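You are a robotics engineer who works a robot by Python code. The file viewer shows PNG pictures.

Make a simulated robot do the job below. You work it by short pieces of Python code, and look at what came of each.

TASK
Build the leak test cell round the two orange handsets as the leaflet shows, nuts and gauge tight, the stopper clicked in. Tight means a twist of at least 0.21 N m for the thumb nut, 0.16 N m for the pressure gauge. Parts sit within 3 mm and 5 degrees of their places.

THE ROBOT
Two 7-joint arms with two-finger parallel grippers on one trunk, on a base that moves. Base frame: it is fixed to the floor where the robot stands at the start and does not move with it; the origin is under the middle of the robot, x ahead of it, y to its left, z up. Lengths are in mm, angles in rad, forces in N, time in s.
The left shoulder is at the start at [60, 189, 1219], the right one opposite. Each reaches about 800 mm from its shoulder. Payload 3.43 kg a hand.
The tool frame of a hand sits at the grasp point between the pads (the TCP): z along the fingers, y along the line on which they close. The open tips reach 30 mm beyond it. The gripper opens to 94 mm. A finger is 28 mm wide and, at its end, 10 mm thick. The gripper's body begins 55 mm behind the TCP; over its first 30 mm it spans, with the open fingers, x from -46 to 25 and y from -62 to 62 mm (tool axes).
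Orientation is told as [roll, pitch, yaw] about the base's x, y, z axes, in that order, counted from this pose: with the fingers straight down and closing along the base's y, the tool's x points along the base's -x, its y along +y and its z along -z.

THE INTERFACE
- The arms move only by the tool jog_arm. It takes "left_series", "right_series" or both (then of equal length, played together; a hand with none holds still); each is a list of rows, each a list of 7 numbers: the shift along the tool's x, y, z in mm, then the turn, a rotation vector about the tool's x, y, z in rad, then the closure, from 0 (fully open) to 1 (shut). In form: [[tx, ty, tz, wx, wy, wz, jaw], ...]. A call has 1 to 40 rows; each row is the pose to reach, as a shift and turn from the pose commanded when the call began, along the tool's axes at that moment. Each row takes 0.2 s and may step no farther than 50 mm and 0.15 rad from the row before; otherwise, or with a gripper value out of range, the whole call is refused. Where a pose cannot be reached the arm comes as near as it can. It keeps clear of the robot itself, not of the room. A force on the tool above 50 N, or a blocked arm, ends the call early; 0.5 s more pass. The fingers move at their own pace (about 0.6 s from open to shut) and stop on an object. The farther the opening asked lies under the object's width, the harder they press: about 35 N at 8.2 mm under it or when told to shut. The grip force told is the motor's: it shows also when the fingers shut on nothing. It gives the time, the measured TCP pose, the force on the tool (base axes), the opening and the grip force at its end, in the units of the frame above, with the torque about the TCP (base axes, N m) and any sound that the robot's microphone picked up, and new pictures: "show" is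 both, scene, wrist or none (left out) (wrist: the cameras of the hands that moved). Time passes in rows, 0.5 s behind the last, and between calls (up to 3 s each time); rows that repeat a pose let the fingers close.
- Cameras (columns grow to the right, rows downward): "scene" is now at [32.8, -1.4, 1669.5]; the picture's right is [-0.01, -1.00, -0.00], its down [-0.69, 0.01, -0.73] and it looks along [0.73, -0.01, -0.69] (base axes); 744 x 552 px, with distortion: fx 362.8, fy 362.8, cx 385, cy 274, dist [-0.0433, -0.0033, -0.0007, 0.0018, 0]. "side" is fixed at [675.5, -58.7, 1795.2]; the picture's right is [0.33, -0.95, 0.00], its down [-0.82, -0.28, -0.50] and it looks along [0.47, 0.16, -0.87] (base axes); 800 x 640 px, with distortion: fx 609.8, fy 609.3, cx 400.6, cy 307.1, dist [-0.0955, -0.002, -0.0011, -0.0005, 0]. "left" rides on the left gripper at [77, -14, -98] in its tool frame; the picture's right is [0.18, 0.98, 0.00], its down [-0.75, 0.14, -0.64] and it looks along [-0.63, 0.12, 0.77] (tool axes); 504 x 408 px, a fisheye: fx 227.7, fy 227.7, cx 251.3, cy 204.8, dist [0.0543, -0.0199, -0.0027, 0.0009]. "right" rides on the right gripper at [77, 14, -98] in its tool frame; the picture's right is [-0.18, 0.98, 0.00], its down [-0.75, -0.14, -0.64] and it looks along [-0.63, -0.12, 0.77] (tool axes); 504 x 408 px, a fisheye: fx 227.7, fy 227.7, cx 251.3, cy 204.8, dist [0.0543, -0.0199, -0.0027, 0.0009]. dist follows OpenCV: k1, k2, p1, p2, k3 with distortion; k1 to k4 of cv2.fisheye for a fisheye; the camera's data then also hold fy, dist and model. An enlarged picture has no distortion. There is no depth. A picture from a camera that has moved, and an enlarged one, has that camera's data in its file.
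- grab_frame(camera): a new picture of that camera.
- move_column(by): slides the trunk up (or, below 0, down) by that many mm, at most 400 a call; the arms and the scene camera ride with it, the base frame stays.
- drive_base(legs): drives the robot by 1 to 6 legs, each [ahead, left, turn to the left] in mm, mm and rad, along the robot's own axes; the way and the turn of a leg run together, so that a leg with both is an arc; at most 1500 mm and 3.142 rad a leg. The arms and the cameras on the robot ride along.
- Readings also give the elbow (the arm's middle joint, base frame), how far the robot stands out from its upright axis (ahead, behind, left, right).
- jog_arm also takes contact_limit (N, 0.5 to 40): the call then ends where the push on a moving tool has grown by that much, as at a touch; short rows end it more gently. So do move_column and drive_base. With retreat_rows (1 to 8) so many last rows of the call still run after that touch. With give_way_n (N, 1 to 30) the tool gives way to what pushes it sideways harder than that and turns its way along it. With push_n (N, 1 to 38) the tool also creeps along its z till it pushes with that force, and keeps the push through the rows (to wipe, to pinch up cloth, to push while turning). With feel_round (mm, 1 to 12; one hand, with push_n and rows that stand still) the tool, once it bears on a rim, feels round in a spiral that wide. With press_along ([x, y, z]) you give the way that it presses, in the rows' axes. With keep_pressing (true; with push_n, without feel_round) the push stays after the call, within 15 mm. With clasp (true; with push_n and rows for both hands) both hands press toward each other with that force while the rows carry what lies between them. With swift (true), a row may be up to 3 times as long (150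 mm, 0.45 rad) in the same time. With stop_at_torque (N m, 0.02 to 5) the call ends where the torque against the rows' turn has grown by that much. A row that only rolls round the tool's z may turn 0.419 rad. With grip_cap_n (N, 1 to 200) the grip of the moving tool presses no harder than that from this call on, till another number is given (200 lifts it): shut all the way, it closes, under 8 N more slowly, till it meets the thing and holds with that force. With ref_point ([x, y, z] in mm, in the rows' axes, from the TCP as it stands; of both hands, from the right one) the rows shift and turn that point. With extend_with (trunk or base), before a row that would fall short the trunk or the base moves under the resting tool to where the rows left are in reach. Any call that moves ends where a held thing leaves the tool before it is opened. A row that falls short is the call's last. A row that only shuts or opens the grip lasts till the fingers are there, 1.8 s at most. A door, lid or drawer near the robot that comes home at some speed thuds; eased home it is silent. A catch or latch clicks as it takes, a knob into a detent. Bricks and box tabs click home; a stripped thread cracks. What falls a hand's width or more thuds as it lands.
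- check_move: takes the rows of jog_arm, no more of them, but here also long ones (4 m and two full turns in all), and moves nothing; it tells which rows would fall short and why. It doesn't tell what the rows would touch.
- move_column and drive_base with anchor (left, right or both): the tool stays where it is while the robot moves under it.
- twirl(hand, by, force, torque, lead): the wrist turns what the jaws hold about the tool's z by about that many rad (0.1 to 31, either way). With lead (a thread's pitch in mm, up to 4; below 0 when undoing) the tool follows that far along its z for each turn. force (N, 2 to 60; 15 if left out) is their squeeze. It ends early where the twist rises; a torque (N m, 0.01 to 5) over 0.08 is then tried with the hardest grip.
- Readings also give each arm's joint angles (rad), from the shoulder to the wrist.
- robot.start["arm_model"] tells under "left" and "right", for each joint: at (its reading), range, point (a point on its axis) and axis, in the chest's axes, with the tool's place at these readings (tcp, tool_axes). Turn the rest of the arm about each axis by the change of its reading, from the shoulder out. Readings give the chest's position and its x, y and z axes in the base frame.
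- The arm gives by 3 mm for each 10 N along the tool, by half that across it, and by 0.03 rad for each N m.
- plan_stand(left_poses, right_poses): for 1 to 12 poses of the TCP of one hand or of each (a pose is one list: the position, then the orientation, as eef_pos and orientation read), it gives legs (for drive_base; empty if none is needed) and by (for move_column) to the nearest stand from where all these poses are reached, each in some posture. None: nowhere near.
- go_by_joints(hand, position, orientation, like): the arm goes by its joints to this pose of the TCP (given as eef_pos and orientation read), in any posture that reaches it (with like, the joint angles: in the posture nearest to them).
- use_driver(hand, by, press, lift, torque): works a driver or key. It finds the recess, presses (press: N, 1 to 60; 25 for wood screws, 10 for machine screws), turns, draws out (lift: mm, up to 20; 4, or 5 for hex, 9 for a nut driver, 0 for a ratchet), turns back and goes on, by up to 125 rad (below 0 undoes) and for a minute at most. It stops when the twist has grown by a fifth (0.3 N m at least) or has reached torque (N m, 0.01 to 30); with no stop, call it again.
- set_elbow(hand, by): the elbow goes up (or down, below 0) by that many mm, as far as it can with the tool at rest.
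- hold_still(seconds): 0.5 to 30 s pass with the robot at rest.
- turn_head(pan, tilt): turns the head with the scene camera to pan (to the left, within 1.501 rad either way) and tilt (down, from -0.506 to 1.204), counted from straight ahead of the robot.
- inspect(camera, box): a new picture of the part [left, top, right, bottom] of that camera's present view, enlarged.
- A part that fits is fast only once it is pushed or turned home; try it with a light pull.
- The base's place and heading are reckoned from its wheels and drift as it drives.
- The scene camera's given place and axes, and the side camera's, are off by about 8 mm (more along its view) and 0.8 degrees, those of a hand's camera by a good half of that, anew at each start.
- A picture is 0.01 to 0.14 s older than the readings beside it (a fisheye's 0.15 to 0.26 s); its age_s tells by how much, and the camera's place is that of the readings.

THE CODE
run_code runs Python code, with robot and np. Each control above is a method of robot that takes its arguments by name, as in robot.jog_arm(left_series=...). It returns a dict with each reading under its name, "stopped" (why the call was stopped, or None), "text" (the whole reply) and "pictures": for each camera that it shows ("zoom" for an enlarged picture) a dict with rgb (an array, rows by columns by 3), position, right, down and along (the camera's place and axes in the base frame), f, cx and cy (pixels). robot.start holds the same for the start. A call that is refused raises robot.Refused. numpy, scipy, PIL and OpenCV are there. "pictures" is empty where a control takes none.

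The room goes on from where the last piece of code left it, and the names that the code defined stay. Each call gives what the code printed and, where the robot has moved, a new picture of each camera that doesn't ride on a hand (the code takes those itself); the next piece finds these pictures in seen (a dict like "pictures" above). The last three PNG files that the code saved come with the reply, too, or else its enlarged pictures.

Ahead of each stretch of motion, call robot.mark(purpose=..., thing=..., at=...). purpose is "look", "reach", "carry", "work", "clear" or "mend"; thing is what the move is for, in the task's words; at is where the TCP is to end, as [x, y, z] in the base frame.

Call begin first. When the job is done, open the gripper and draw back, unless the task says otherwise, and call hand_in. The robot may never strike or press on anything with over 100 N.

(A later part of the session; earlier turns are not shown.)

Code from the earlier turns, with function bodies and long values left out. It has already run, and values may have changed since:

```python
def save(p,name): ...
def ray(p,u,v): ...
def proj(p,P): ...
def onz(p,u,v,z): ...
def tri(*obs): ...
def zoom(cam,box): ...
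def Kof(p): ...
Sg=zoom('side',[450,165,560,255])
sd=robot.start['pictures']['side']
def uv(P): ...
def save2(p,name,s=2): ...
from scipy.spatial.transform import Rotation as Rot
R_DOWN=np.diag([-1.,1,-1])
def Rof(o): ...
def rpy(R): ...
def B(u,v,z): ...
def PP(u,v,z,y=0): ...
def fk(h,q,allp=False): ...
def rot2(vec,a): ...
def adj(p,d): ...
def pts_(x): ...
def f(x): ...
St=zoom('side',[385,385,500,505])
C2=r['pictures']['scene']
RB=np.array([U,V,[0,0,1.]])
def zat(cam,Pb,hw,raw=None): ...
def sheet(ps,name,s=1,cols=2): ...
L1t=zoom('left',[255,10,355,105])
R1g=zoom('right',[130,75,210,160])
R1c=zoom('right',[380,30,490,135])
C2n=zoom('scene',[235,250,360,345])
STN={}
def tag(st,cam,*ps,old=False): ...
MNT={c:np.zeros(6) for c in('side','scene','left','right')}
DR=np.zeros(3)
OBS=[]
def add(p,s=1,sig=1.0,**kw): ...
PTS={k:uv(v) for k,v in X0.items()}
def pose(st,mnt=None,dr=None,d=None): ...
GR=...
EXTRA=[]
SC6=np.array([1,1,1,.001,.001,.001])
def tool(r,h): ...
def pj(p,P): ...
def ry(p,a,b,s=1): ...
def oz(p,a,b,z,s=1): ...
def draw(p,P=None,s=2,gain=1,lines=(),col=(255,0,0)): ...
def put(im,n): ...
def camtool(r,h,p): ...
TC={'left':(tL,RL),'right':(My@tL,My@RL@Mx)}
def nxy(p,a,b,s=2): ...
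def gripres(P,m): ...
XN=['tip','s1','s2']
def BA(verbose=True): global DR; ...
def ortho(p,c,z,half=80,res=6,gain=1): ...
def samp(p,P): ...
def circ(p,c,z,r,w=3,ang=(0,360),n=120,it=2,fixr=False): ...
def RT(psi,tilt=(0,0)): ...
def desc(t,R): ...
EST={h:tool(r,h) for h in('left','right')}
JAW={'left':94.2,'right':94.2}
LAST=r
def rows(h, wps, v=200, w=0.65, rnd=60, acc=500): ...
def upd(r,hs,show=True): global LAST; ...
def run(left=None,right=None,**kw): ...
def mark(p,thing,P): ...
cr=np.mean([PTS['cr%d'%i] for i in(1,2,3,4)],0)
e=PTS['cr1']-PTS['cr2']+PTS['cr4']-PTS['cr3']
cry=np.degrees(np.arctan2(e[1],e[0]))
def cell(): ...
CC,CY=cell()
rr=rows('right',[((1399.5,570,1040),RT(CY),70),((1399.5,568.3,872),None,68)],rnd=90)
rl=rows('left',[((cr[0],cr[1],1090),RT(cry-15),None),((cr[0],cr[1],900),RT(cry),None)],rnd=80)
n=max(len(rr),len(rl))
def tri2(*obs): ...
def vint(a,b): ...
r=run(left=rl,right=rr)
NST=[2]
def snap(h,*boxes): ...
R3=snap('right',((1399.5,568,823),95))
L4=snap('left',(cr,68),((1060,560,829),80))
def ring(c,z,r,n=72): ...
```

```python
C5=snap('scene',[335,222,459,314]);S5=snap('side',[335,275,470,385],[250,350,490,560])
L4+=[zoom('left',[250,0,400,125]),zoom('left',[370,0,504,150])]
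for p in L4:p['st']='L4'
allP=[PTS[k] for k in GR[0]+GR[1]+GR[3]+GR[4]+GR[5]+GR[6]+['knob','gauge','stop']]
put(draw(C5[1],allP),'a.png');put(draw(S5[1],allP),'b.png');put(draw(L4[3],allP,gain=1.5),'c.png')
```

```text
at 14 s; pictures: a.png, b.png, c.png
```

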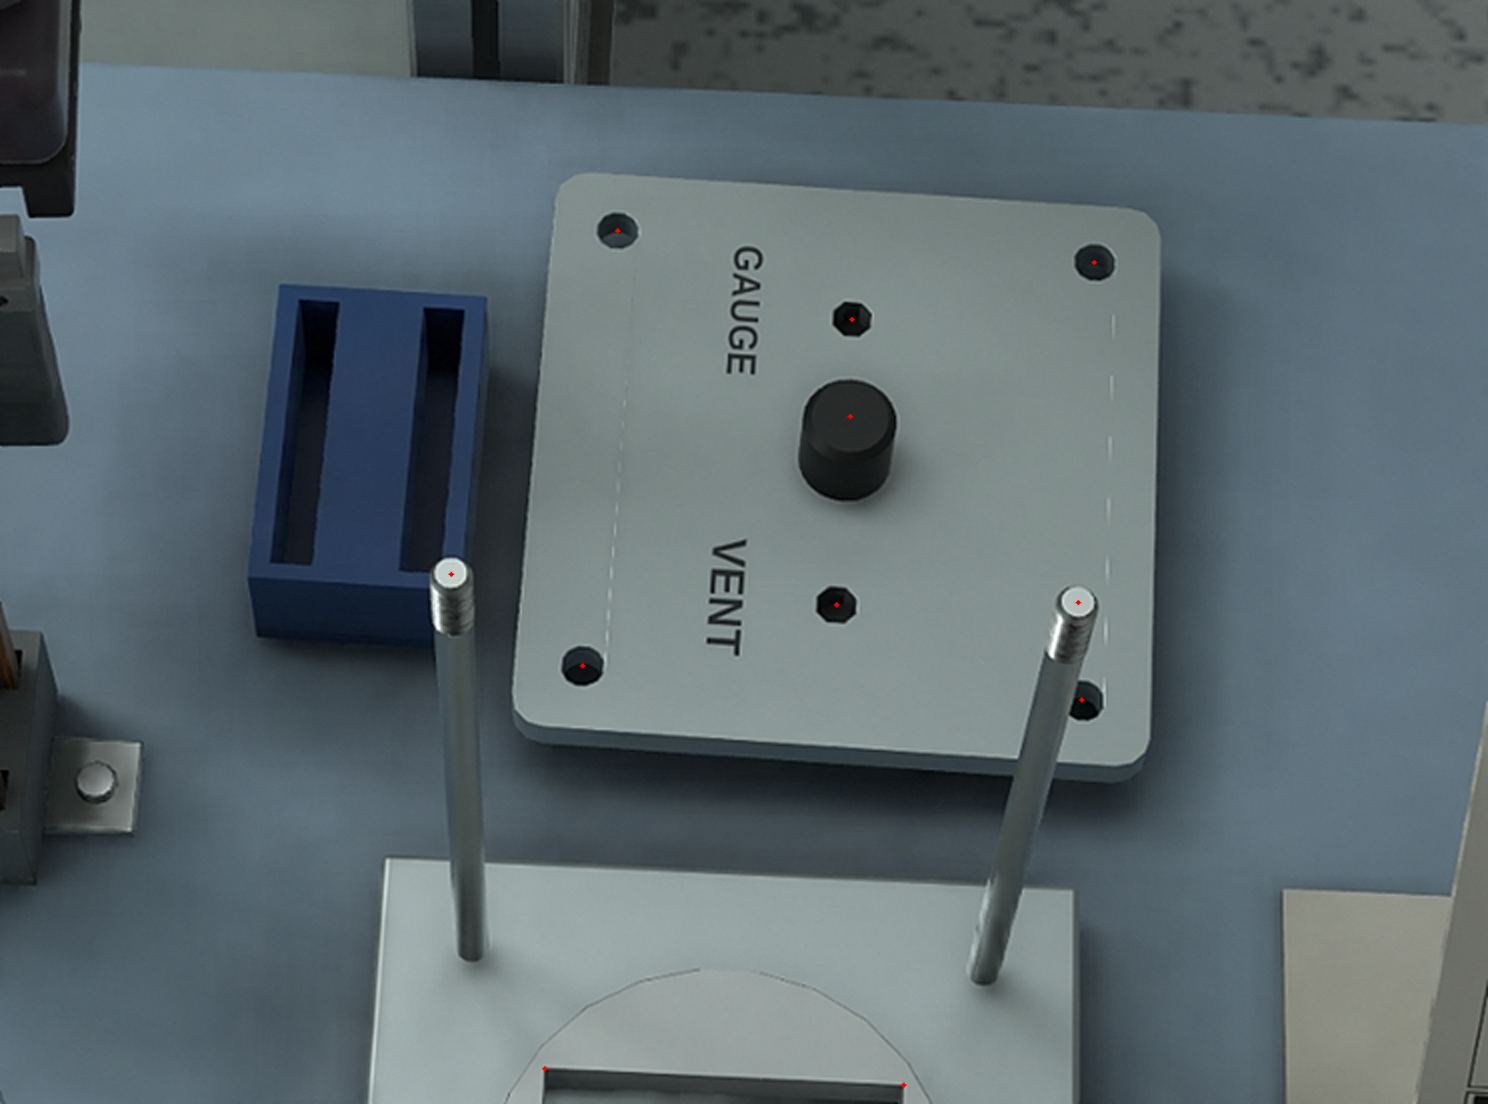

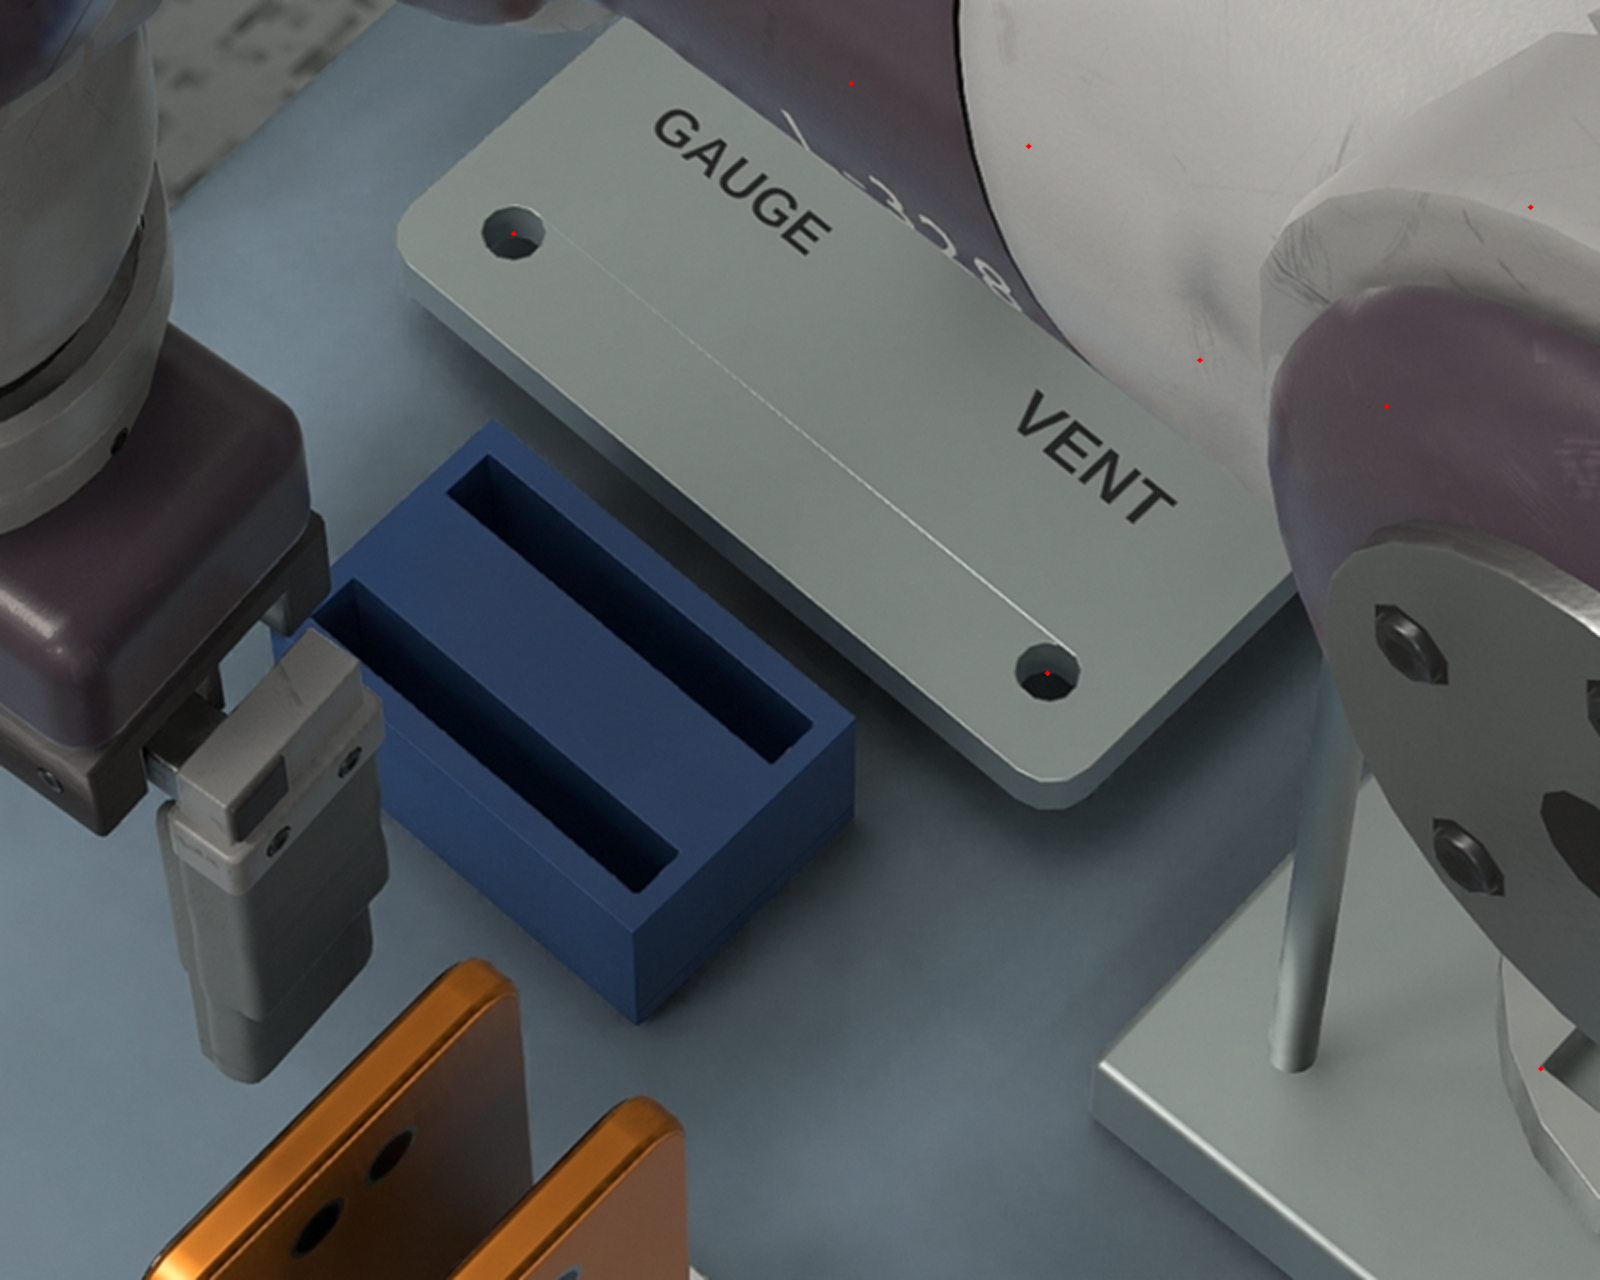

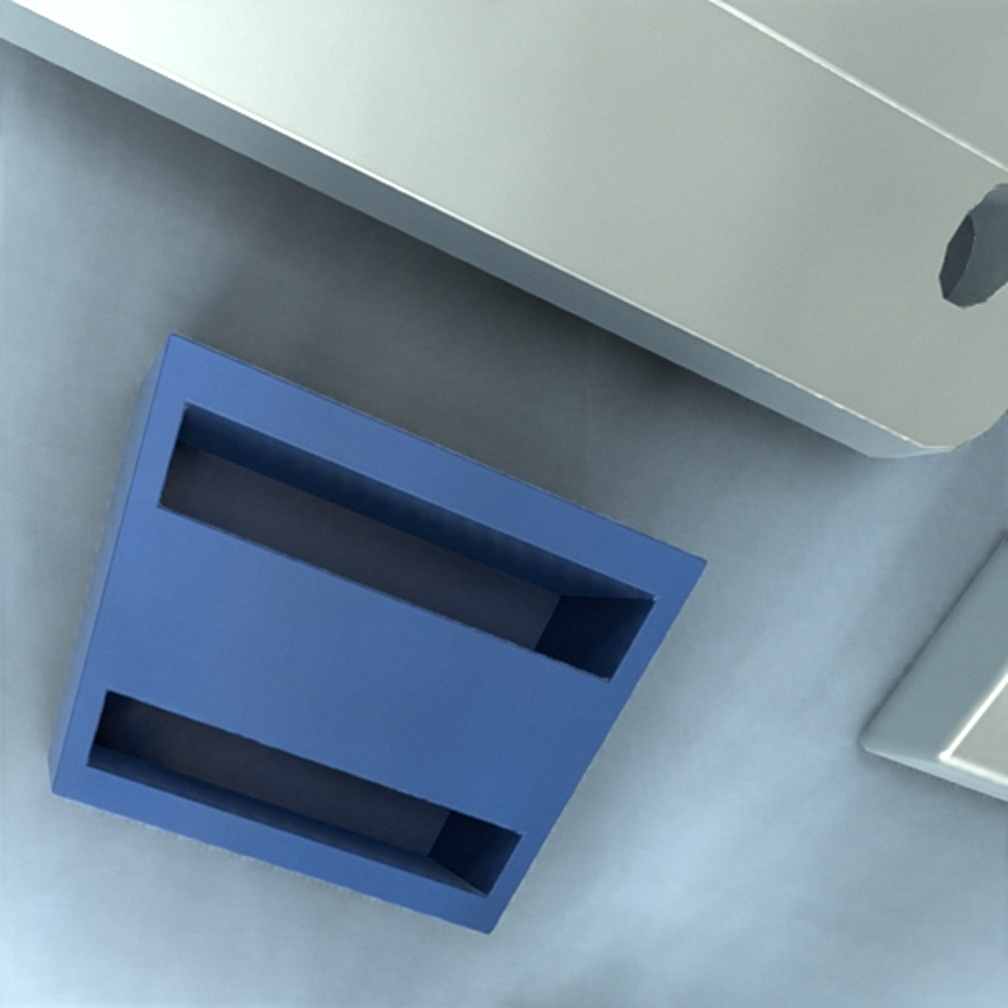

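```python
add(C5[1],2,cn4=(280,284),cn1=(487.5,297),cn3=(248,576),lid4=(617.5,230.5),lid1=(1095,262),lidG=(852,319),lidV=(836,605),lid3=(582.5,665.5),rodD_t=(451,574),rodA_t=(1078,603),hsscr2=(97,779))
add(S5[1],2,cn1=(494,420),cn2=(855,717),cn3=(636,932))
add(L4[3],2,sig=1.5,cn1=(172,333),cn2=(707,562),cn3=(489,935),cn4=(52,792))
add(R3[1],2,sig=2.5,gr1=(443,878),gr2=(671,849),gs1=(746,803))
add(R1c,2,hsscr2=(279.5,687));add(C2n,hsscr2=(639,213),hsscr=(430,202))
for i in(1,2,3,4):PTS['cn%d'%i]=PTS['cr%d'%i]+[85,-36,0]
PTS['hsscr2']=np.array([950,485,808.]);GR.append(['cn1','cn2','cn3','cn4','cr1']);GR[6].append('hsscr2')
def addc(p,name,c,z,sig=1):
    q=pj(p,np.array([c[0],c[1],z]))[0];add(p,sig=sig,**{name:tuple(q)});PTS.setdefault(name,np.array([c[0],c[1],z]))
addc(R1g,'gk',circ(R1g,(1399.5,568),823,63.9,1.5),823);addc(Sg,'gk',circ(Sg,(1399.5,568),823,63.9,1.5,ang=(-60,110)),823)
c=circ(R3[1],(1399.5,568),823,63.9,1.5);print(c);addc(R3[1],'gk',c,823)
BA()
for k in('gk','cn1','cn2','cn3','cn4','pk1','gr1'):print(k,PTS[k])
for k in STN:print(k,STN[k]['d']/SC6)
def vtool(st):
    h=STN[st]['cam'];t,R=pose(st);m=MNT[h];tc=TC[h][0]+TC[h][1]@m[:3];Rc=TC[h][1]@Rot.from_rotvec(m[3:]).as_matrix();Rt=R@Rc.T;return t-Rt@tc,Rt
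print(desc(*vtool('R3')),'|',desc(*vtool('L4')));print(circ(R3[1],PTS['gk'],PTS['gk'][2],63.9,1.5),circ(R1g,PTS['gk'],PTS['gk'][2],63.9,1.5))
put(draw(L4[4],allP,gain=1.3),'a.png')
p=zoom('left',[240,120,400,280]);p['st']='L4';L4.append(p);put(draw(p,allP+[PTS['hsscr2']],gain=1.3),'b.png')
```

```text
[1399.48  568.5    63.66    0.05    1.  ]
rms 0.7232147853512128 drift [ 5.18 -3.16 -0.6 ] bad [('tr1', 'L1', array([-2.6, -0.8])), ('cn2', 'side', array([0.4, 6.1])), ('cn2', 'L4', array([-0.6,  5.5]))]
side [ -2.05  -5.53 -13.98  -6.19  -3.41   0.73] +- [1.35 1.42 1.22 1.24 1.44 1.75]
scene [ -2.04  -5.39  -2.58   7.45  -0.34 -18.5 ] +- [0.81 0.79 1.2  0.85 0.99 1.12]
left [ 0.4  -3.54  1.09 -1.48 -2.79  1.69] +- [0.16 0.31 0.74 1.1  1.04 0.93]
right [ 2.52  1.29 -0.45  1.2   1.95  1.87] +- [0.17 0.32 0.75 1.16 1.09 0.96]
sd rodA [0.31 0.39 0.81] centre [1093.07  381.01 1020.28]
gk [1400.09  570.45  819.71]
cn1 [1032.44  601.41  833.76]
cn2 [1028.01  522.04  833.87]
cn3 [979.87 525.13 833.91]
cn4 [982.18 603.42 833.8 ]
pk1 [1133.36  406.43  831.31]
gr1 [1430.92  643.71  816.45]
side [ 0.    0.02  0.04 -0.    0.13  0.03]
C0 [ 0.   -0.02  0.23 -0.01 -0.28 -0.14]
L1 [-1.75  0.12  0.18  0.54  1.11  1.55]
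R1 [-0.26  0.99  0.04  1.04  0.95 -0.72]
C2 [-0.08 -0.01 -0.18 -0.07  0.1  -0.06]
R3 [ 0.15  0.11 -0.08 -0.1  -0.15  0.  ]
L4 [ 1.91 -1.15 -0.2  -1.   -1.92  0.62]
S5 [ 0.05 -0.05 -0.03 -0.11  0.    0.36]
[1400.13  566.91  874.38] yaw -0.82 zaxis(mrad) [ 1.75 -4.61] | [926.76 594.63 899.69] yaw 93.17 zaxis(mrad) [ 0.24 -1.15]
[1399.98  570.27   65.31    0.06    1.  ] [1400.19  570.6    64.45    0.05    1.  ]
at 14 s; pictures: a.png, b.png
```

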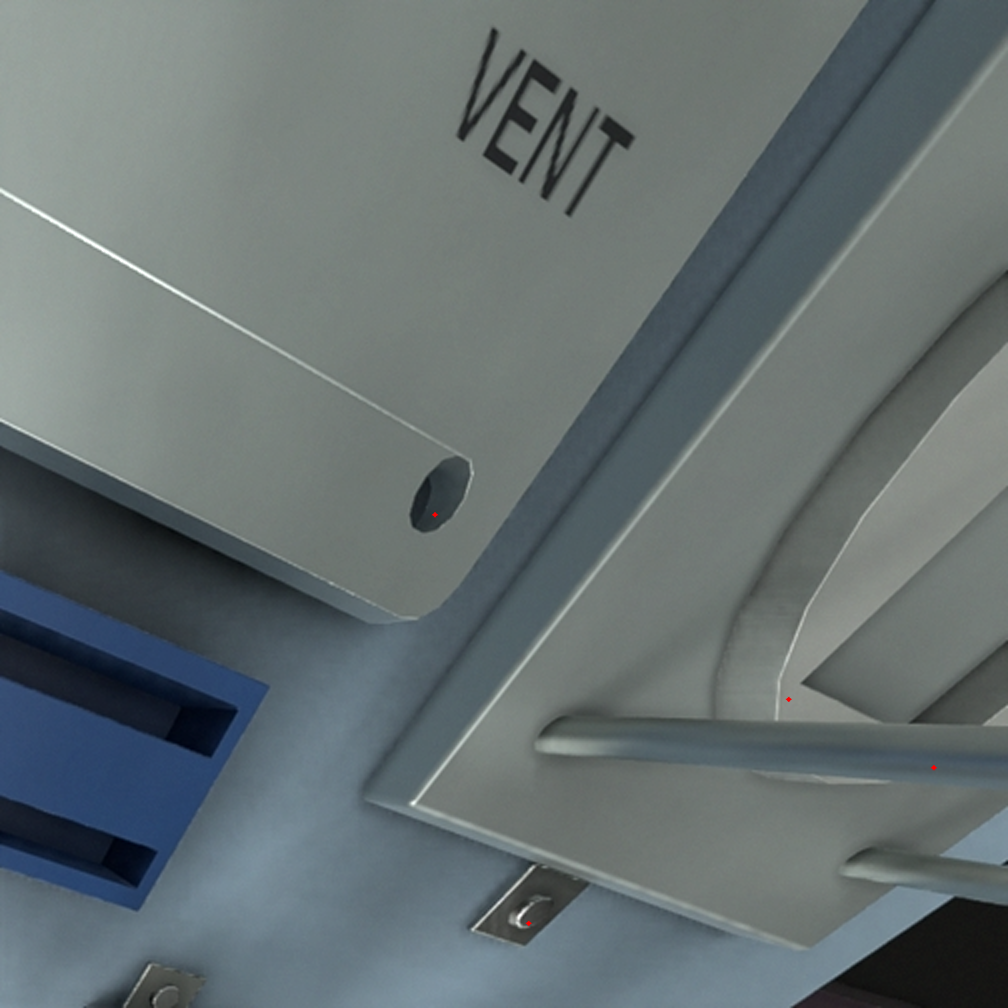

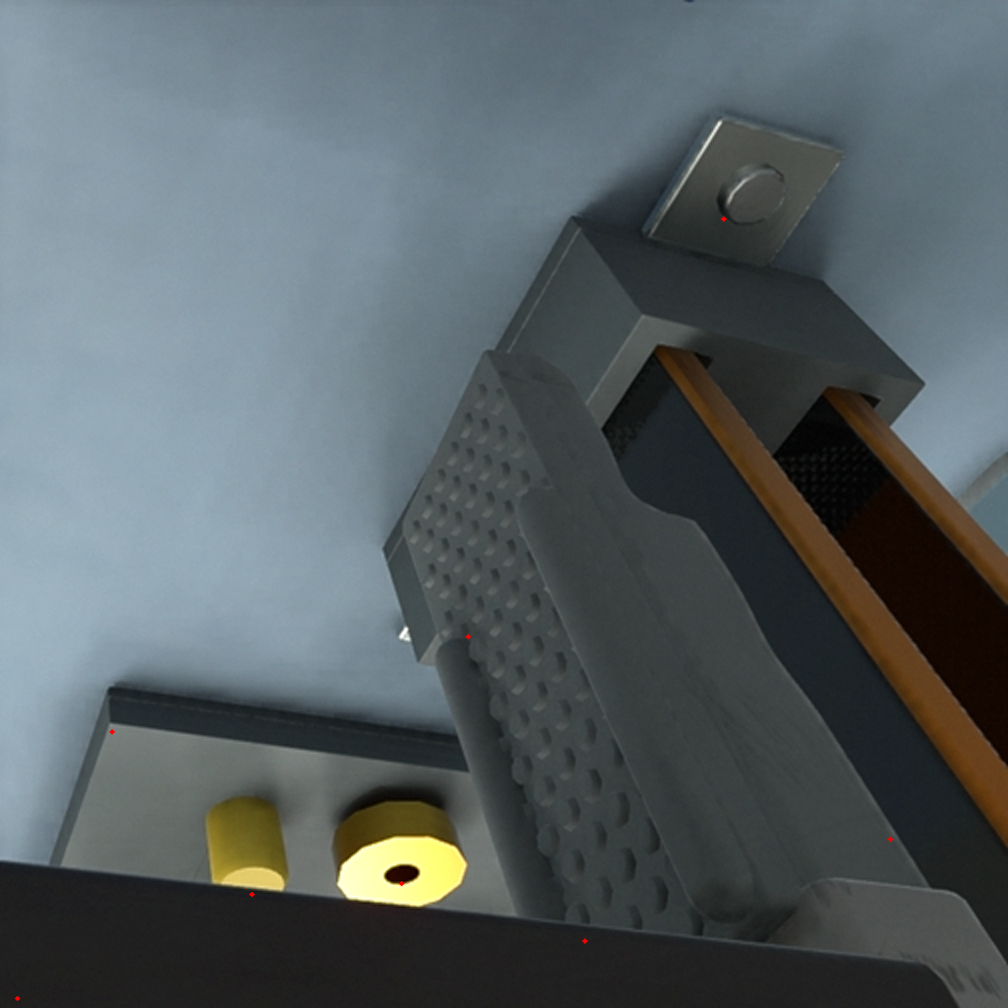

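```python
import inspect as _i
add(L4[4],2,sig=1.5,lid3=(441.5,495),pk2=(801,683),bscr=(536,912),cn2=(270,687),cn3=(138,911))
add(L4[5],2,sig=1.5,hsscr2=(758,197),n1=(402,873),tr1=(110,722))
SPR=np.array([2.5,2.5,2.,.003,.003,.004])
def scale_res(P,m):
    g=GR[0];l=GR[1][:4]
    return np.array([(np.linalg.norm(P(k[i])-P(k[(i+1)%4]))-116)/.25 for k in(g,l) for i in range(4)])
EXTRA[:]=[gripres,scale_res]
def BA(verbose=True):
    global DR
    names=sorted({o[0] for o in OBS})+XN;ni={k:i for i,k in enumerate(names)};sts=sorted({o[1] for o in OBS});si={k:i for i,k in enumerate(sts)};cams=list(MNT)
    x0=np.r_[np.concatenate([MNT[c]/SC6 for c in cams]),DR/[1,1,.001],np.concatenate([STN[s]['d']/SC6 for s in sts]),np.concatenate([PTS[k] for k in names])]
    oi=np.array([ni[o[0]] for o in OBS]);os_=np.array([si[o[1]] for o in OBS]);xy=np.array([o[2:4] for o in OBS]);sg=np.array([o[4] for o in OBS])
    spr=np.array([SPR if STN[s]['cam'] in TC else [1,1,1,.0015,.0015,.0015] for s in sts])
    def un(x): return x[:24].reshape(4,6)*SC6,x[24:27]*[1,1,.001],x[27:27+6*len(sts)].reshape(-1,6)*SC6,x[27+6*len(sts):].reshape(-1,3)
    def f(x):
        m,dr,d,P=un(x);T=[pose(s,m[cams.index(STN[s]['cam'])],dr,d[i]) for i,s in enumerate(sts)]
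        t=np.array([a for a,b in T])[os_];R=np.array([b for a,b in T])[os_]
        c=np.einsum('nij,ni->nj',R,P[oi]-t);e=((c[:,:2]/c[:,2:]-xy)/sg[:,None]).ravel()
        res=[e/(1+(e/3)**2)**.25]
        for i,cn in enumerate(cams): res.append(m[i]/([6,6,9,.009,.009,.009] if cn in('side','scene') else [3,3,4.5,.005,.005,.005]))
        res.append(dr/[20,20,.02]);res.append((d/spr).ravel())
        for g_ in GR:
            z=P[[ni[k] for k in g_],2];res.append((z-z.mean())/(0.15 if 'tc1' not in g_ else 1))
        for r_ in 'ABD': res.append((P[ni['rod%s_t'%r_]]-P[ni['rod%s_b'%r_]])[:2]/.3)
        res.append((P[[ni[k] for k in GR[0]]].mean(0)-P[[ni[k] for k in GR[5]]].mean(0))[:2]/.1)
        for fn in EXTRA: res.append(np.atleast_1d(fn(lambda k:P[ni[k]],dict(zip(cams,m)))))
        return np.concatenate(res)
    x=x0.copy()
    for it in range(7):
        r0=f(x);J=np.stack([(f(x+1e-3*np.eye(1,len(x),i)[0])-r0)/1e-3 for i in range(len(x))],1);Hh=J.T@J+1e-6*np.eye(len(x));dx=-np.linalg.solve(Hh,J.T@r0);x+=dx
        if abs(dx).max()<.02: break
    m,DR,d,P=un(x)
    for i,c in enumerate(cams): MNT[c]=m[i]
    for i,k in enumerate(sts): STN[k]['d']=d[i]
    for k in names: PTS[k]=P[ni[k]]
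    sd_=np.sqrt(np.diag(np.linalg.inv(Hh)));e=f(x)[:2*len(OBS)].reshape(-1,2)
    if verbose:
        print('rms',e.std(),'drift',DR*[1,1,57.3],'bad',[(o[0],o[1],x.round(1)) for o,x in zip(OBS,e) if abs(x).max()>2.5])
        for i,c in enumerate(cams): print(c,m[i]/SC6,'+-',sd_[6*i:6*i+6])
        print('centre',cell())
BA()
for k in('gk','cn1','cn2','cn3','cn4','pk1','gr1','tip'):print(k,PTS[k])
for k in STN:print(k,STN[k]['d']/SC6)
print(desc(*vtool('R3')),'|',desc(*vtool('L4')));print(circ(R3[1],PTS['gk'],PTS['gk'][2],63.9,1.5),circ(R1g,PTS['gk'],PTS['gk'][2],63.9,1.5))
R3+=[zoom('right',[135,150,225,240]),zoom('right',[275,130,365,220])]
for p in R3:p['st']='R3'
put(draw(R3[2],gain=1.7),'a.png');put(draw(R3[3],gain=1.7),'b.png')
```

```text
rms 0.8784051053931118 drift [ 8.95 -2.57 -0.52] bad [('tr1', 'L1', array([-2.9, -0.5])), ('cn2', 'side', array([-4.6,  4.2])), ('cn3', 'side', array([-3.5,  1.1])), ('cn3', 'L4', array([ 3.4, -3.3])), ('lid3', 'L4', array([-5.7,  4.9])), ('hsscr2', 'L4', array([-4.4,  4.1]))]
side [-3.16 -2.46 -9.92 -5.15 -2.99 -0.59] +- [2.31 2.15 2.5  1.68 2.06 2.68]
scene [ -1.98  -5.45   2.14   7.55  -0.19 -20.56] +- [1.74 1.44 2.18 1.09 1.53 1.95]
left [ 0.93 -4.24  1.65 -6.46 -7.52  2.56] +- [0.25 0.42 1.8  1.79 1.67 1.21]
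right [ 2.16  0.74  0.09 -1.27  4.2   0.14] +- [0.3  0.46 1.82 1.87 1.89 1.23]
centre (array([1093.26,  381.37, 1020.95]), np.float64(-0.8413628661274855))
gk [1398.85  570.68  821.13]
cn1 [1032.53  599.74  835.8 ]
cn2 [1028.46  523.1   835.77]
cn3 [980.31 524.62 835.72]
cn4 [983.17 601.96 835.69]
pk1 [1133.3   406.66  833.48]
gr1 [1429.13  643.48  818.  ]
tip [14.11 48.64 29.98]
side [-0.04  0.11  0.15 -0.    0.26  0.09]
C0 [ 0.06 -0.12  0.12  0.9  -0.   -0.35]
L1 [-1.35  0.67  0.07 -4.91  0.29  7.33]
R1 [-1.7   1.83  0.61 -2.89 -0.92 -1.14]
C2 [-0.21 -0.04 -0.01 -0.01 -0.31  0.26]
R3 [-0.69  1.54 -0.63 -0.44  0.12  1.5 ]
L4 [  5.65  -3.96  -0.8    4.45  12.15 -14.48]
S5 [ 0.01  0.16 -0.05 -0.16 -0.45  0.94]
[1399.15  568.32  873.8 ] yaw -0.73 zaxis(mrad) [ 1.49 -4.94] | [928.92 593.53 900.12] yaw 92.31 zaxis(mrad) [-13.8    4.41]
[1398.78  570.69   64.25    0.09    1.  ] [1398.91  570.74   64.23    0.05    1.  ]
at 14 s; pictures: a.png, b.png
```

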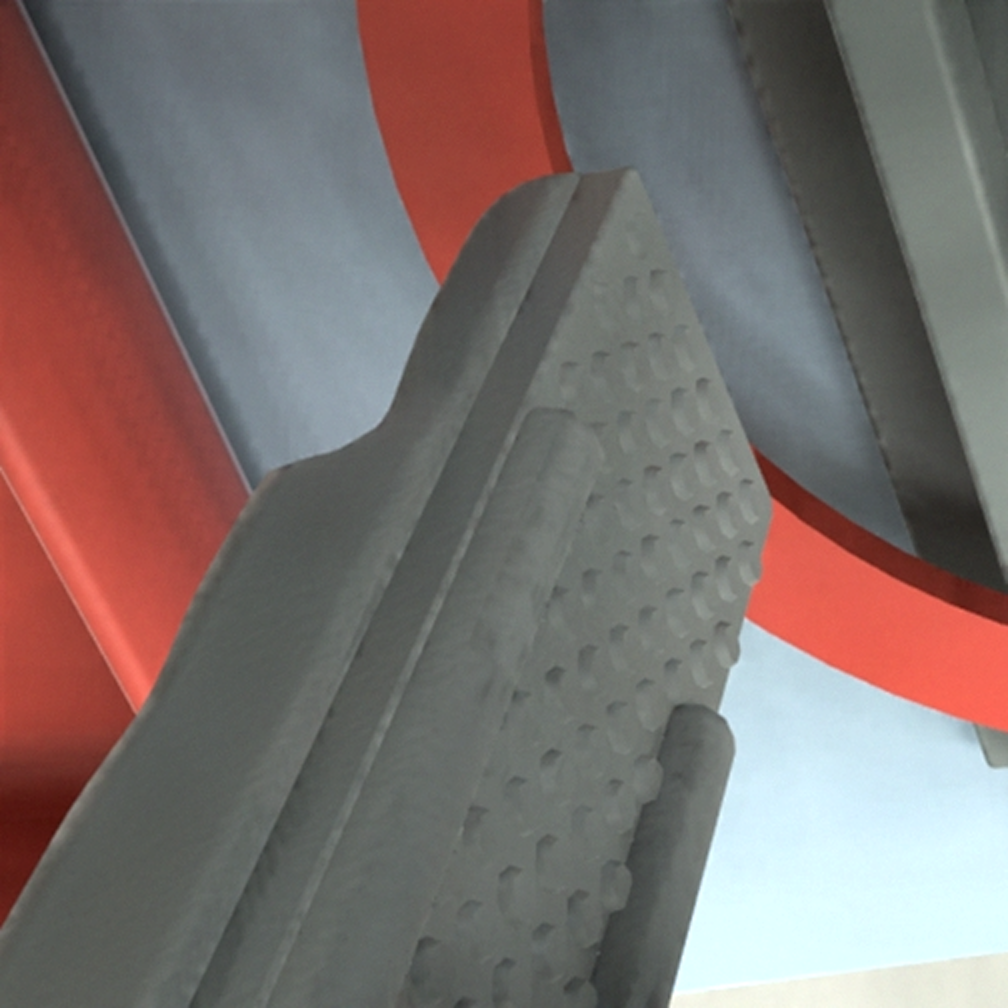

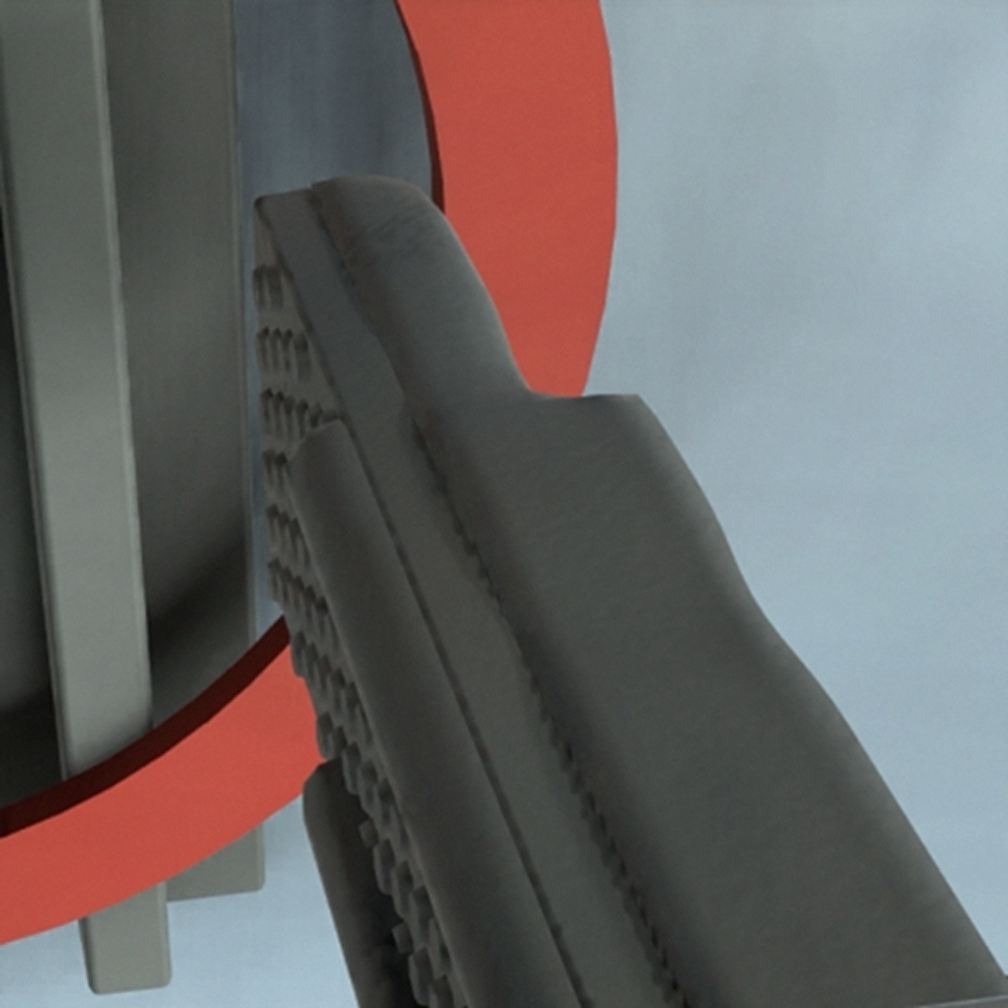

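```python
print([p['position'] for p in L4],[p['age_s'] for p in L4])
print(pj(S5[1],[PTS['lid4'],PTS['lid3']])*2+.5,pj(C5[1],[PTS['lid4'],PTS['lid3']])*2+.5)
z=PTS['cr1'][2]
print('scene',[oz(C5[1],a,b,z,2) for a,b in((487.5,297),(248,576),(280,284))])
print('side',[oz(S5[1],a,b,z,2) for a,b in((494,420),(855,717),(636,932))])
print('left',[oz(L4[3],a,b,z,2) for a,b in((172,333),(707,562),(489,935),(52,792))])
C6=snap('scene',[335,222,459,314]);S6=snap('side',[335,275,470,385]);L6=snap('left',[250,0,400,125])
for a,b in((C5[1],C6[1]),(S5[1],S6[1]),(L4[3],L6[1])):print(np.abs(a['rgb'].astype(int)-b['rgb']).mean(),b['position'],b['f'],b['cx'],b['cy'])
cn=[PTS['cn%d'%i] for i in(1,2,3,4)]
put(draw(C6[1],cn,s=1),'a.png');put(draw(S6[1],cn,s=1),'b.png');put(draw(L6[1],cn+[PTS['lid3']],gain=1.5),'c.png')
```

```text
[array([1160.4,  184.7,  998.5]), array([1160.4,  184.7,  998.5]), array([1160.4,  184.7,  998.5]), array([1160.4,  184.7,  998.5]), array([1160.4,  184.7,  998.5]), array([1160.4,  184.7,  998.5])] [0.243, 0.243, 0.243, 0.243, 0.243, 0.243]
[[ 513.65  233.09]
 [1047.92  671.84]] [[617.75 230.3 ]
 [582.7  665.38]]
scene [array([1032.91,  600.09,  835.63]), array([980.6 , 524.41, 835.63]), array([983.1 , 601.76, 835.63])]
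side [array([1032.71,  600.  ,  835.63]), array([1030.3 ,  522.98,  835.63]), array([981.04, 524.18, 835.63])]
left [array([1032.44,  599.4 ,  835.63]), array([1028.25,  523.06,  835.63]), array([978.97, 525.14, 835.63]), array([983.21, 602.12, 835.63])]
0.8263239571970288 [1026.  -322.6 1748.5] 2169.2 300.2 311.5
0.858140625 [ 675.5  -58.7 1795.2] 3537.1 388.7 186.4
3.5709876543209877 [1160.4  184.7  998.5] 444.4 12.0 665.2
at 14 s; pictures: a.png, b.png, c.png
```

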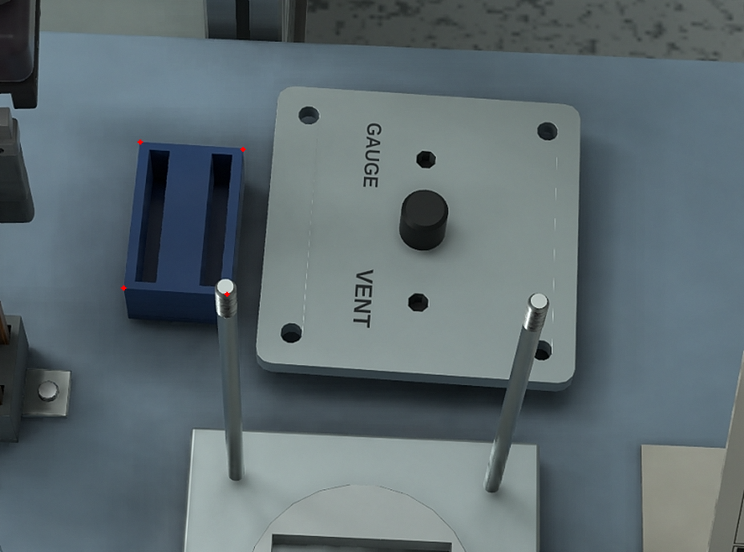

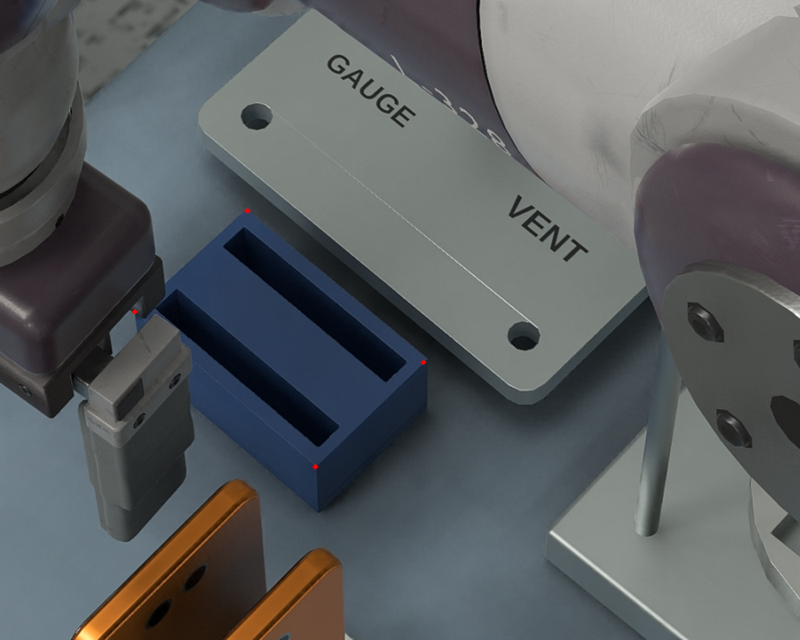

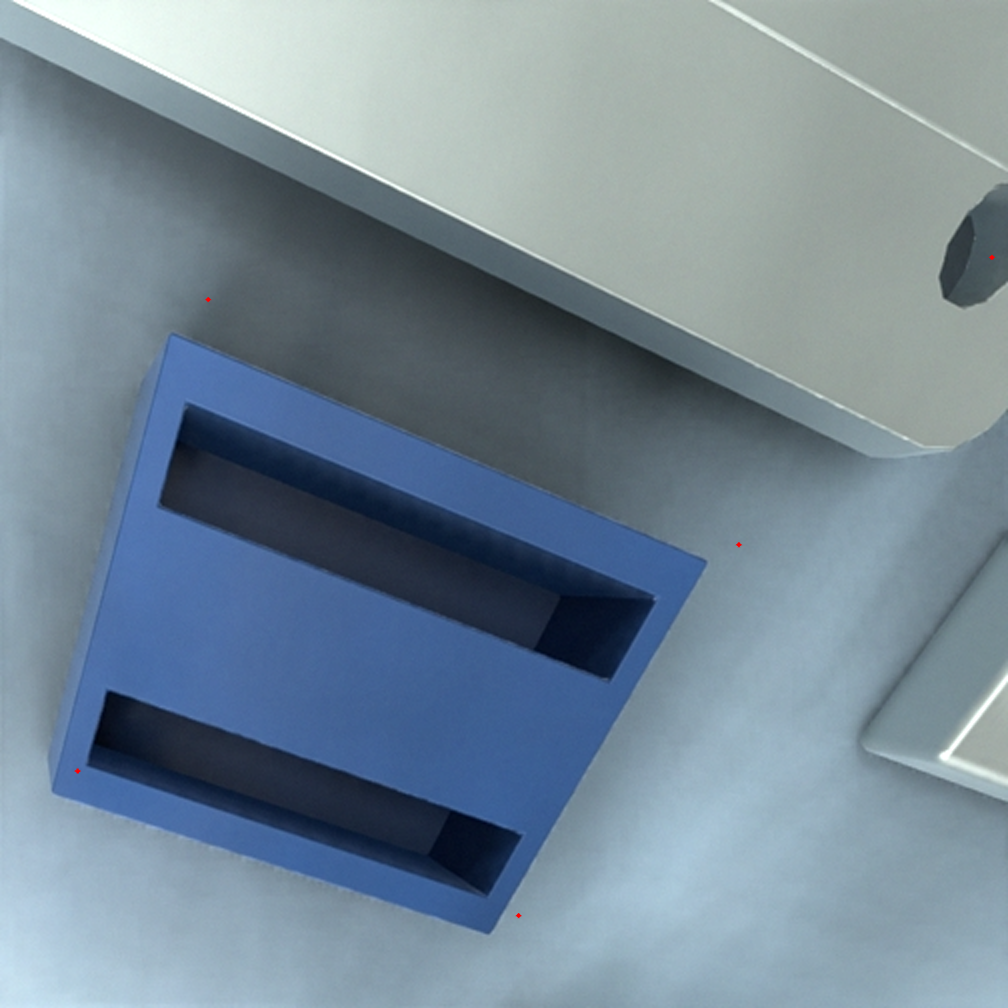

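```python
OBS[:]=[o for o in OBS if not(o[0].startswith('cn') and o[1]=='L4')]
GO2=[('right',R3[2],(1,-1,1),635,167,2,68.9),('right',R3[2],(-1,-1,1),774,501,2,68.9),('right',R3[3],(1,1,1),253,198,2,68.9)]
def gripres2(P,m):
    out=[]
    for h,p,sgn,a,b,sig,w in GO2:
        t=TC[h][0]+TC[h][1]@m[h][:3];R=TC[h][1]@Rot.from_rotvec(m[h][3:]).as_matrix();c=((P('tip')-[0,(94.2-w)/2,0])*sgn-t)@R
        out+=list((c[:2]/c[2]-nxy(p,a,b))*p['f']/(sig*.6))
    return np.array(out)
EXTRA[:]=[gripres,scale_res,gripres2]
BA();print(gripres2(PTS.get,MNT))
for k in('gk','cn1','cn2','cn3','cn4','pk1','gr1','tip'):print(k,PTS[k])
for k in STN:print(k,STN[k]['d']/SC6)
print(desc(*vtool('R3')),'|',desc(*vtool('L4')));print(circ(R3[1],PTS['gk'],PTS['gk'][2],63.9,1.5),circ(R1g,PTS['gk'],PTS['gk'][2],63.9,1.5))
```

```text
rms 0.5322636127650868 drift [ 8.98  0.59 -0.54] bad [('tr1', 'L1', array([-2.7, -0.5]))]
side [-1.64 -1.15 -8.33 -5.21 -1.63  2.21] +- [2.3  2.14 2.08 1.68 2.06 2.69]
scene [ -2.08  -5.44   4.03   7.04   1.52 -17.68] +- [1.73 1.44 1.79 1.09 1.53 1.97]
left [ 0.38 -3.78  3.78 -1.69 -3.73  2.17] +- [0.24 0.39 1.07 1.82 1.65 1.2 ]
right [ 2.56  1.02  2.18  1.76  1.68 -0.25] +- [0.28 0.4  1.1  1.86 1.83 1.11]
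centre (array([1094.27,  381.7 , 1019.34]), np.float64(-1.0473528102290395))
[-0.48 -0.84  0.01  2.58  0.19 -0.31]
gk [1400.64  569.92  819.25]
cn1 [1034.68  600.48  833.96]
cn2 [1031.95  523.48  833.97]
cn3 [982.56 524.88 834.01]
cn4 [984.99 602.32 833.97]
pk1 [1134.42  406.83  831.89]
gr1 [1431.12  642.59  816.11]
tip [13.77 47.97 29.95]
side [-0.04  0.05  0.11 -0.02  0.22 -0.01]
C0 [ 0.06 -0.04  0.07  0.14 -0.01 -0.14]
L1 [-0.62 -0.19 -0.19 -0.17 -1.2   0.97]
R1 [-0.16  0.35  0.5  -0.28  0.96 -3.31]
C2 [-0.1  -0.1   0.    0.22  0.13 -0.11]
R3 [ 0.71 -0.31 -0.63 -0.56 -0.12  0.5 ]
L4 [ 1.19 -0.1  -0.24 -0.09  0.81 -0.69]
S5 [-0.03  0.23 -0.02 -0.13 -0.35  0.74]
S7 [0. 0. 0. 0. 0. 0.]
L9 [0. 0. 0. 0. 0. 0.]
[1400.65  566.45  873.8 ] yaw -0.79 zaxis(mrad) [ 1.73 -5.07] | [925.76 595.86 899.85] yaw 93.10 zaxis(mrad) [-2.49 -0.23]
[1400.62  569.89   64.29    0.05    1.  ] [1400.72  569.96   64.25    0.05    1.  ]
at 14 s; pictures: none, as the robot has not moved
```

```python
EST['right']=vtool('R3');g=PTS['gk']
mark('reach','gasket',(g[0],g[1],842.5))
rw=rows('right',[((g[0],g[1],858),RT(CY),None),((g[0],g[1],842.5),None,None)],v=50,rnd=8)
def jaw(rw,w,n=1): return rw+[rw[-1][:6]+[float(np.clip(1-w/94.2,0,1))]]*n
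r=run(right=jaw(jaw(jaw(rw,76),81),87,2))
R10=snap('right',[110,60,400,290]);put(draw(R10[1],gain=1.3),'a.png')
```

```text
right [1398.93  569.82  842.1 ] yaw -1.32 zaxis(mrad) [-3.95  2.09] F [ 0.05 -0.04  0.01] T [-0.   -0.07  0.  ] w 82.1 g 0.1 q [0.335, 1.47, 0.246, 1.052, 0.012, 0.372, -0.309]
  t 21.0 chest z 1327.8 stopped None {"right joints allow a turn about the tool's z of": [3.316, -2.618]}
at 21 s; pictures: scene, side, a.png
```

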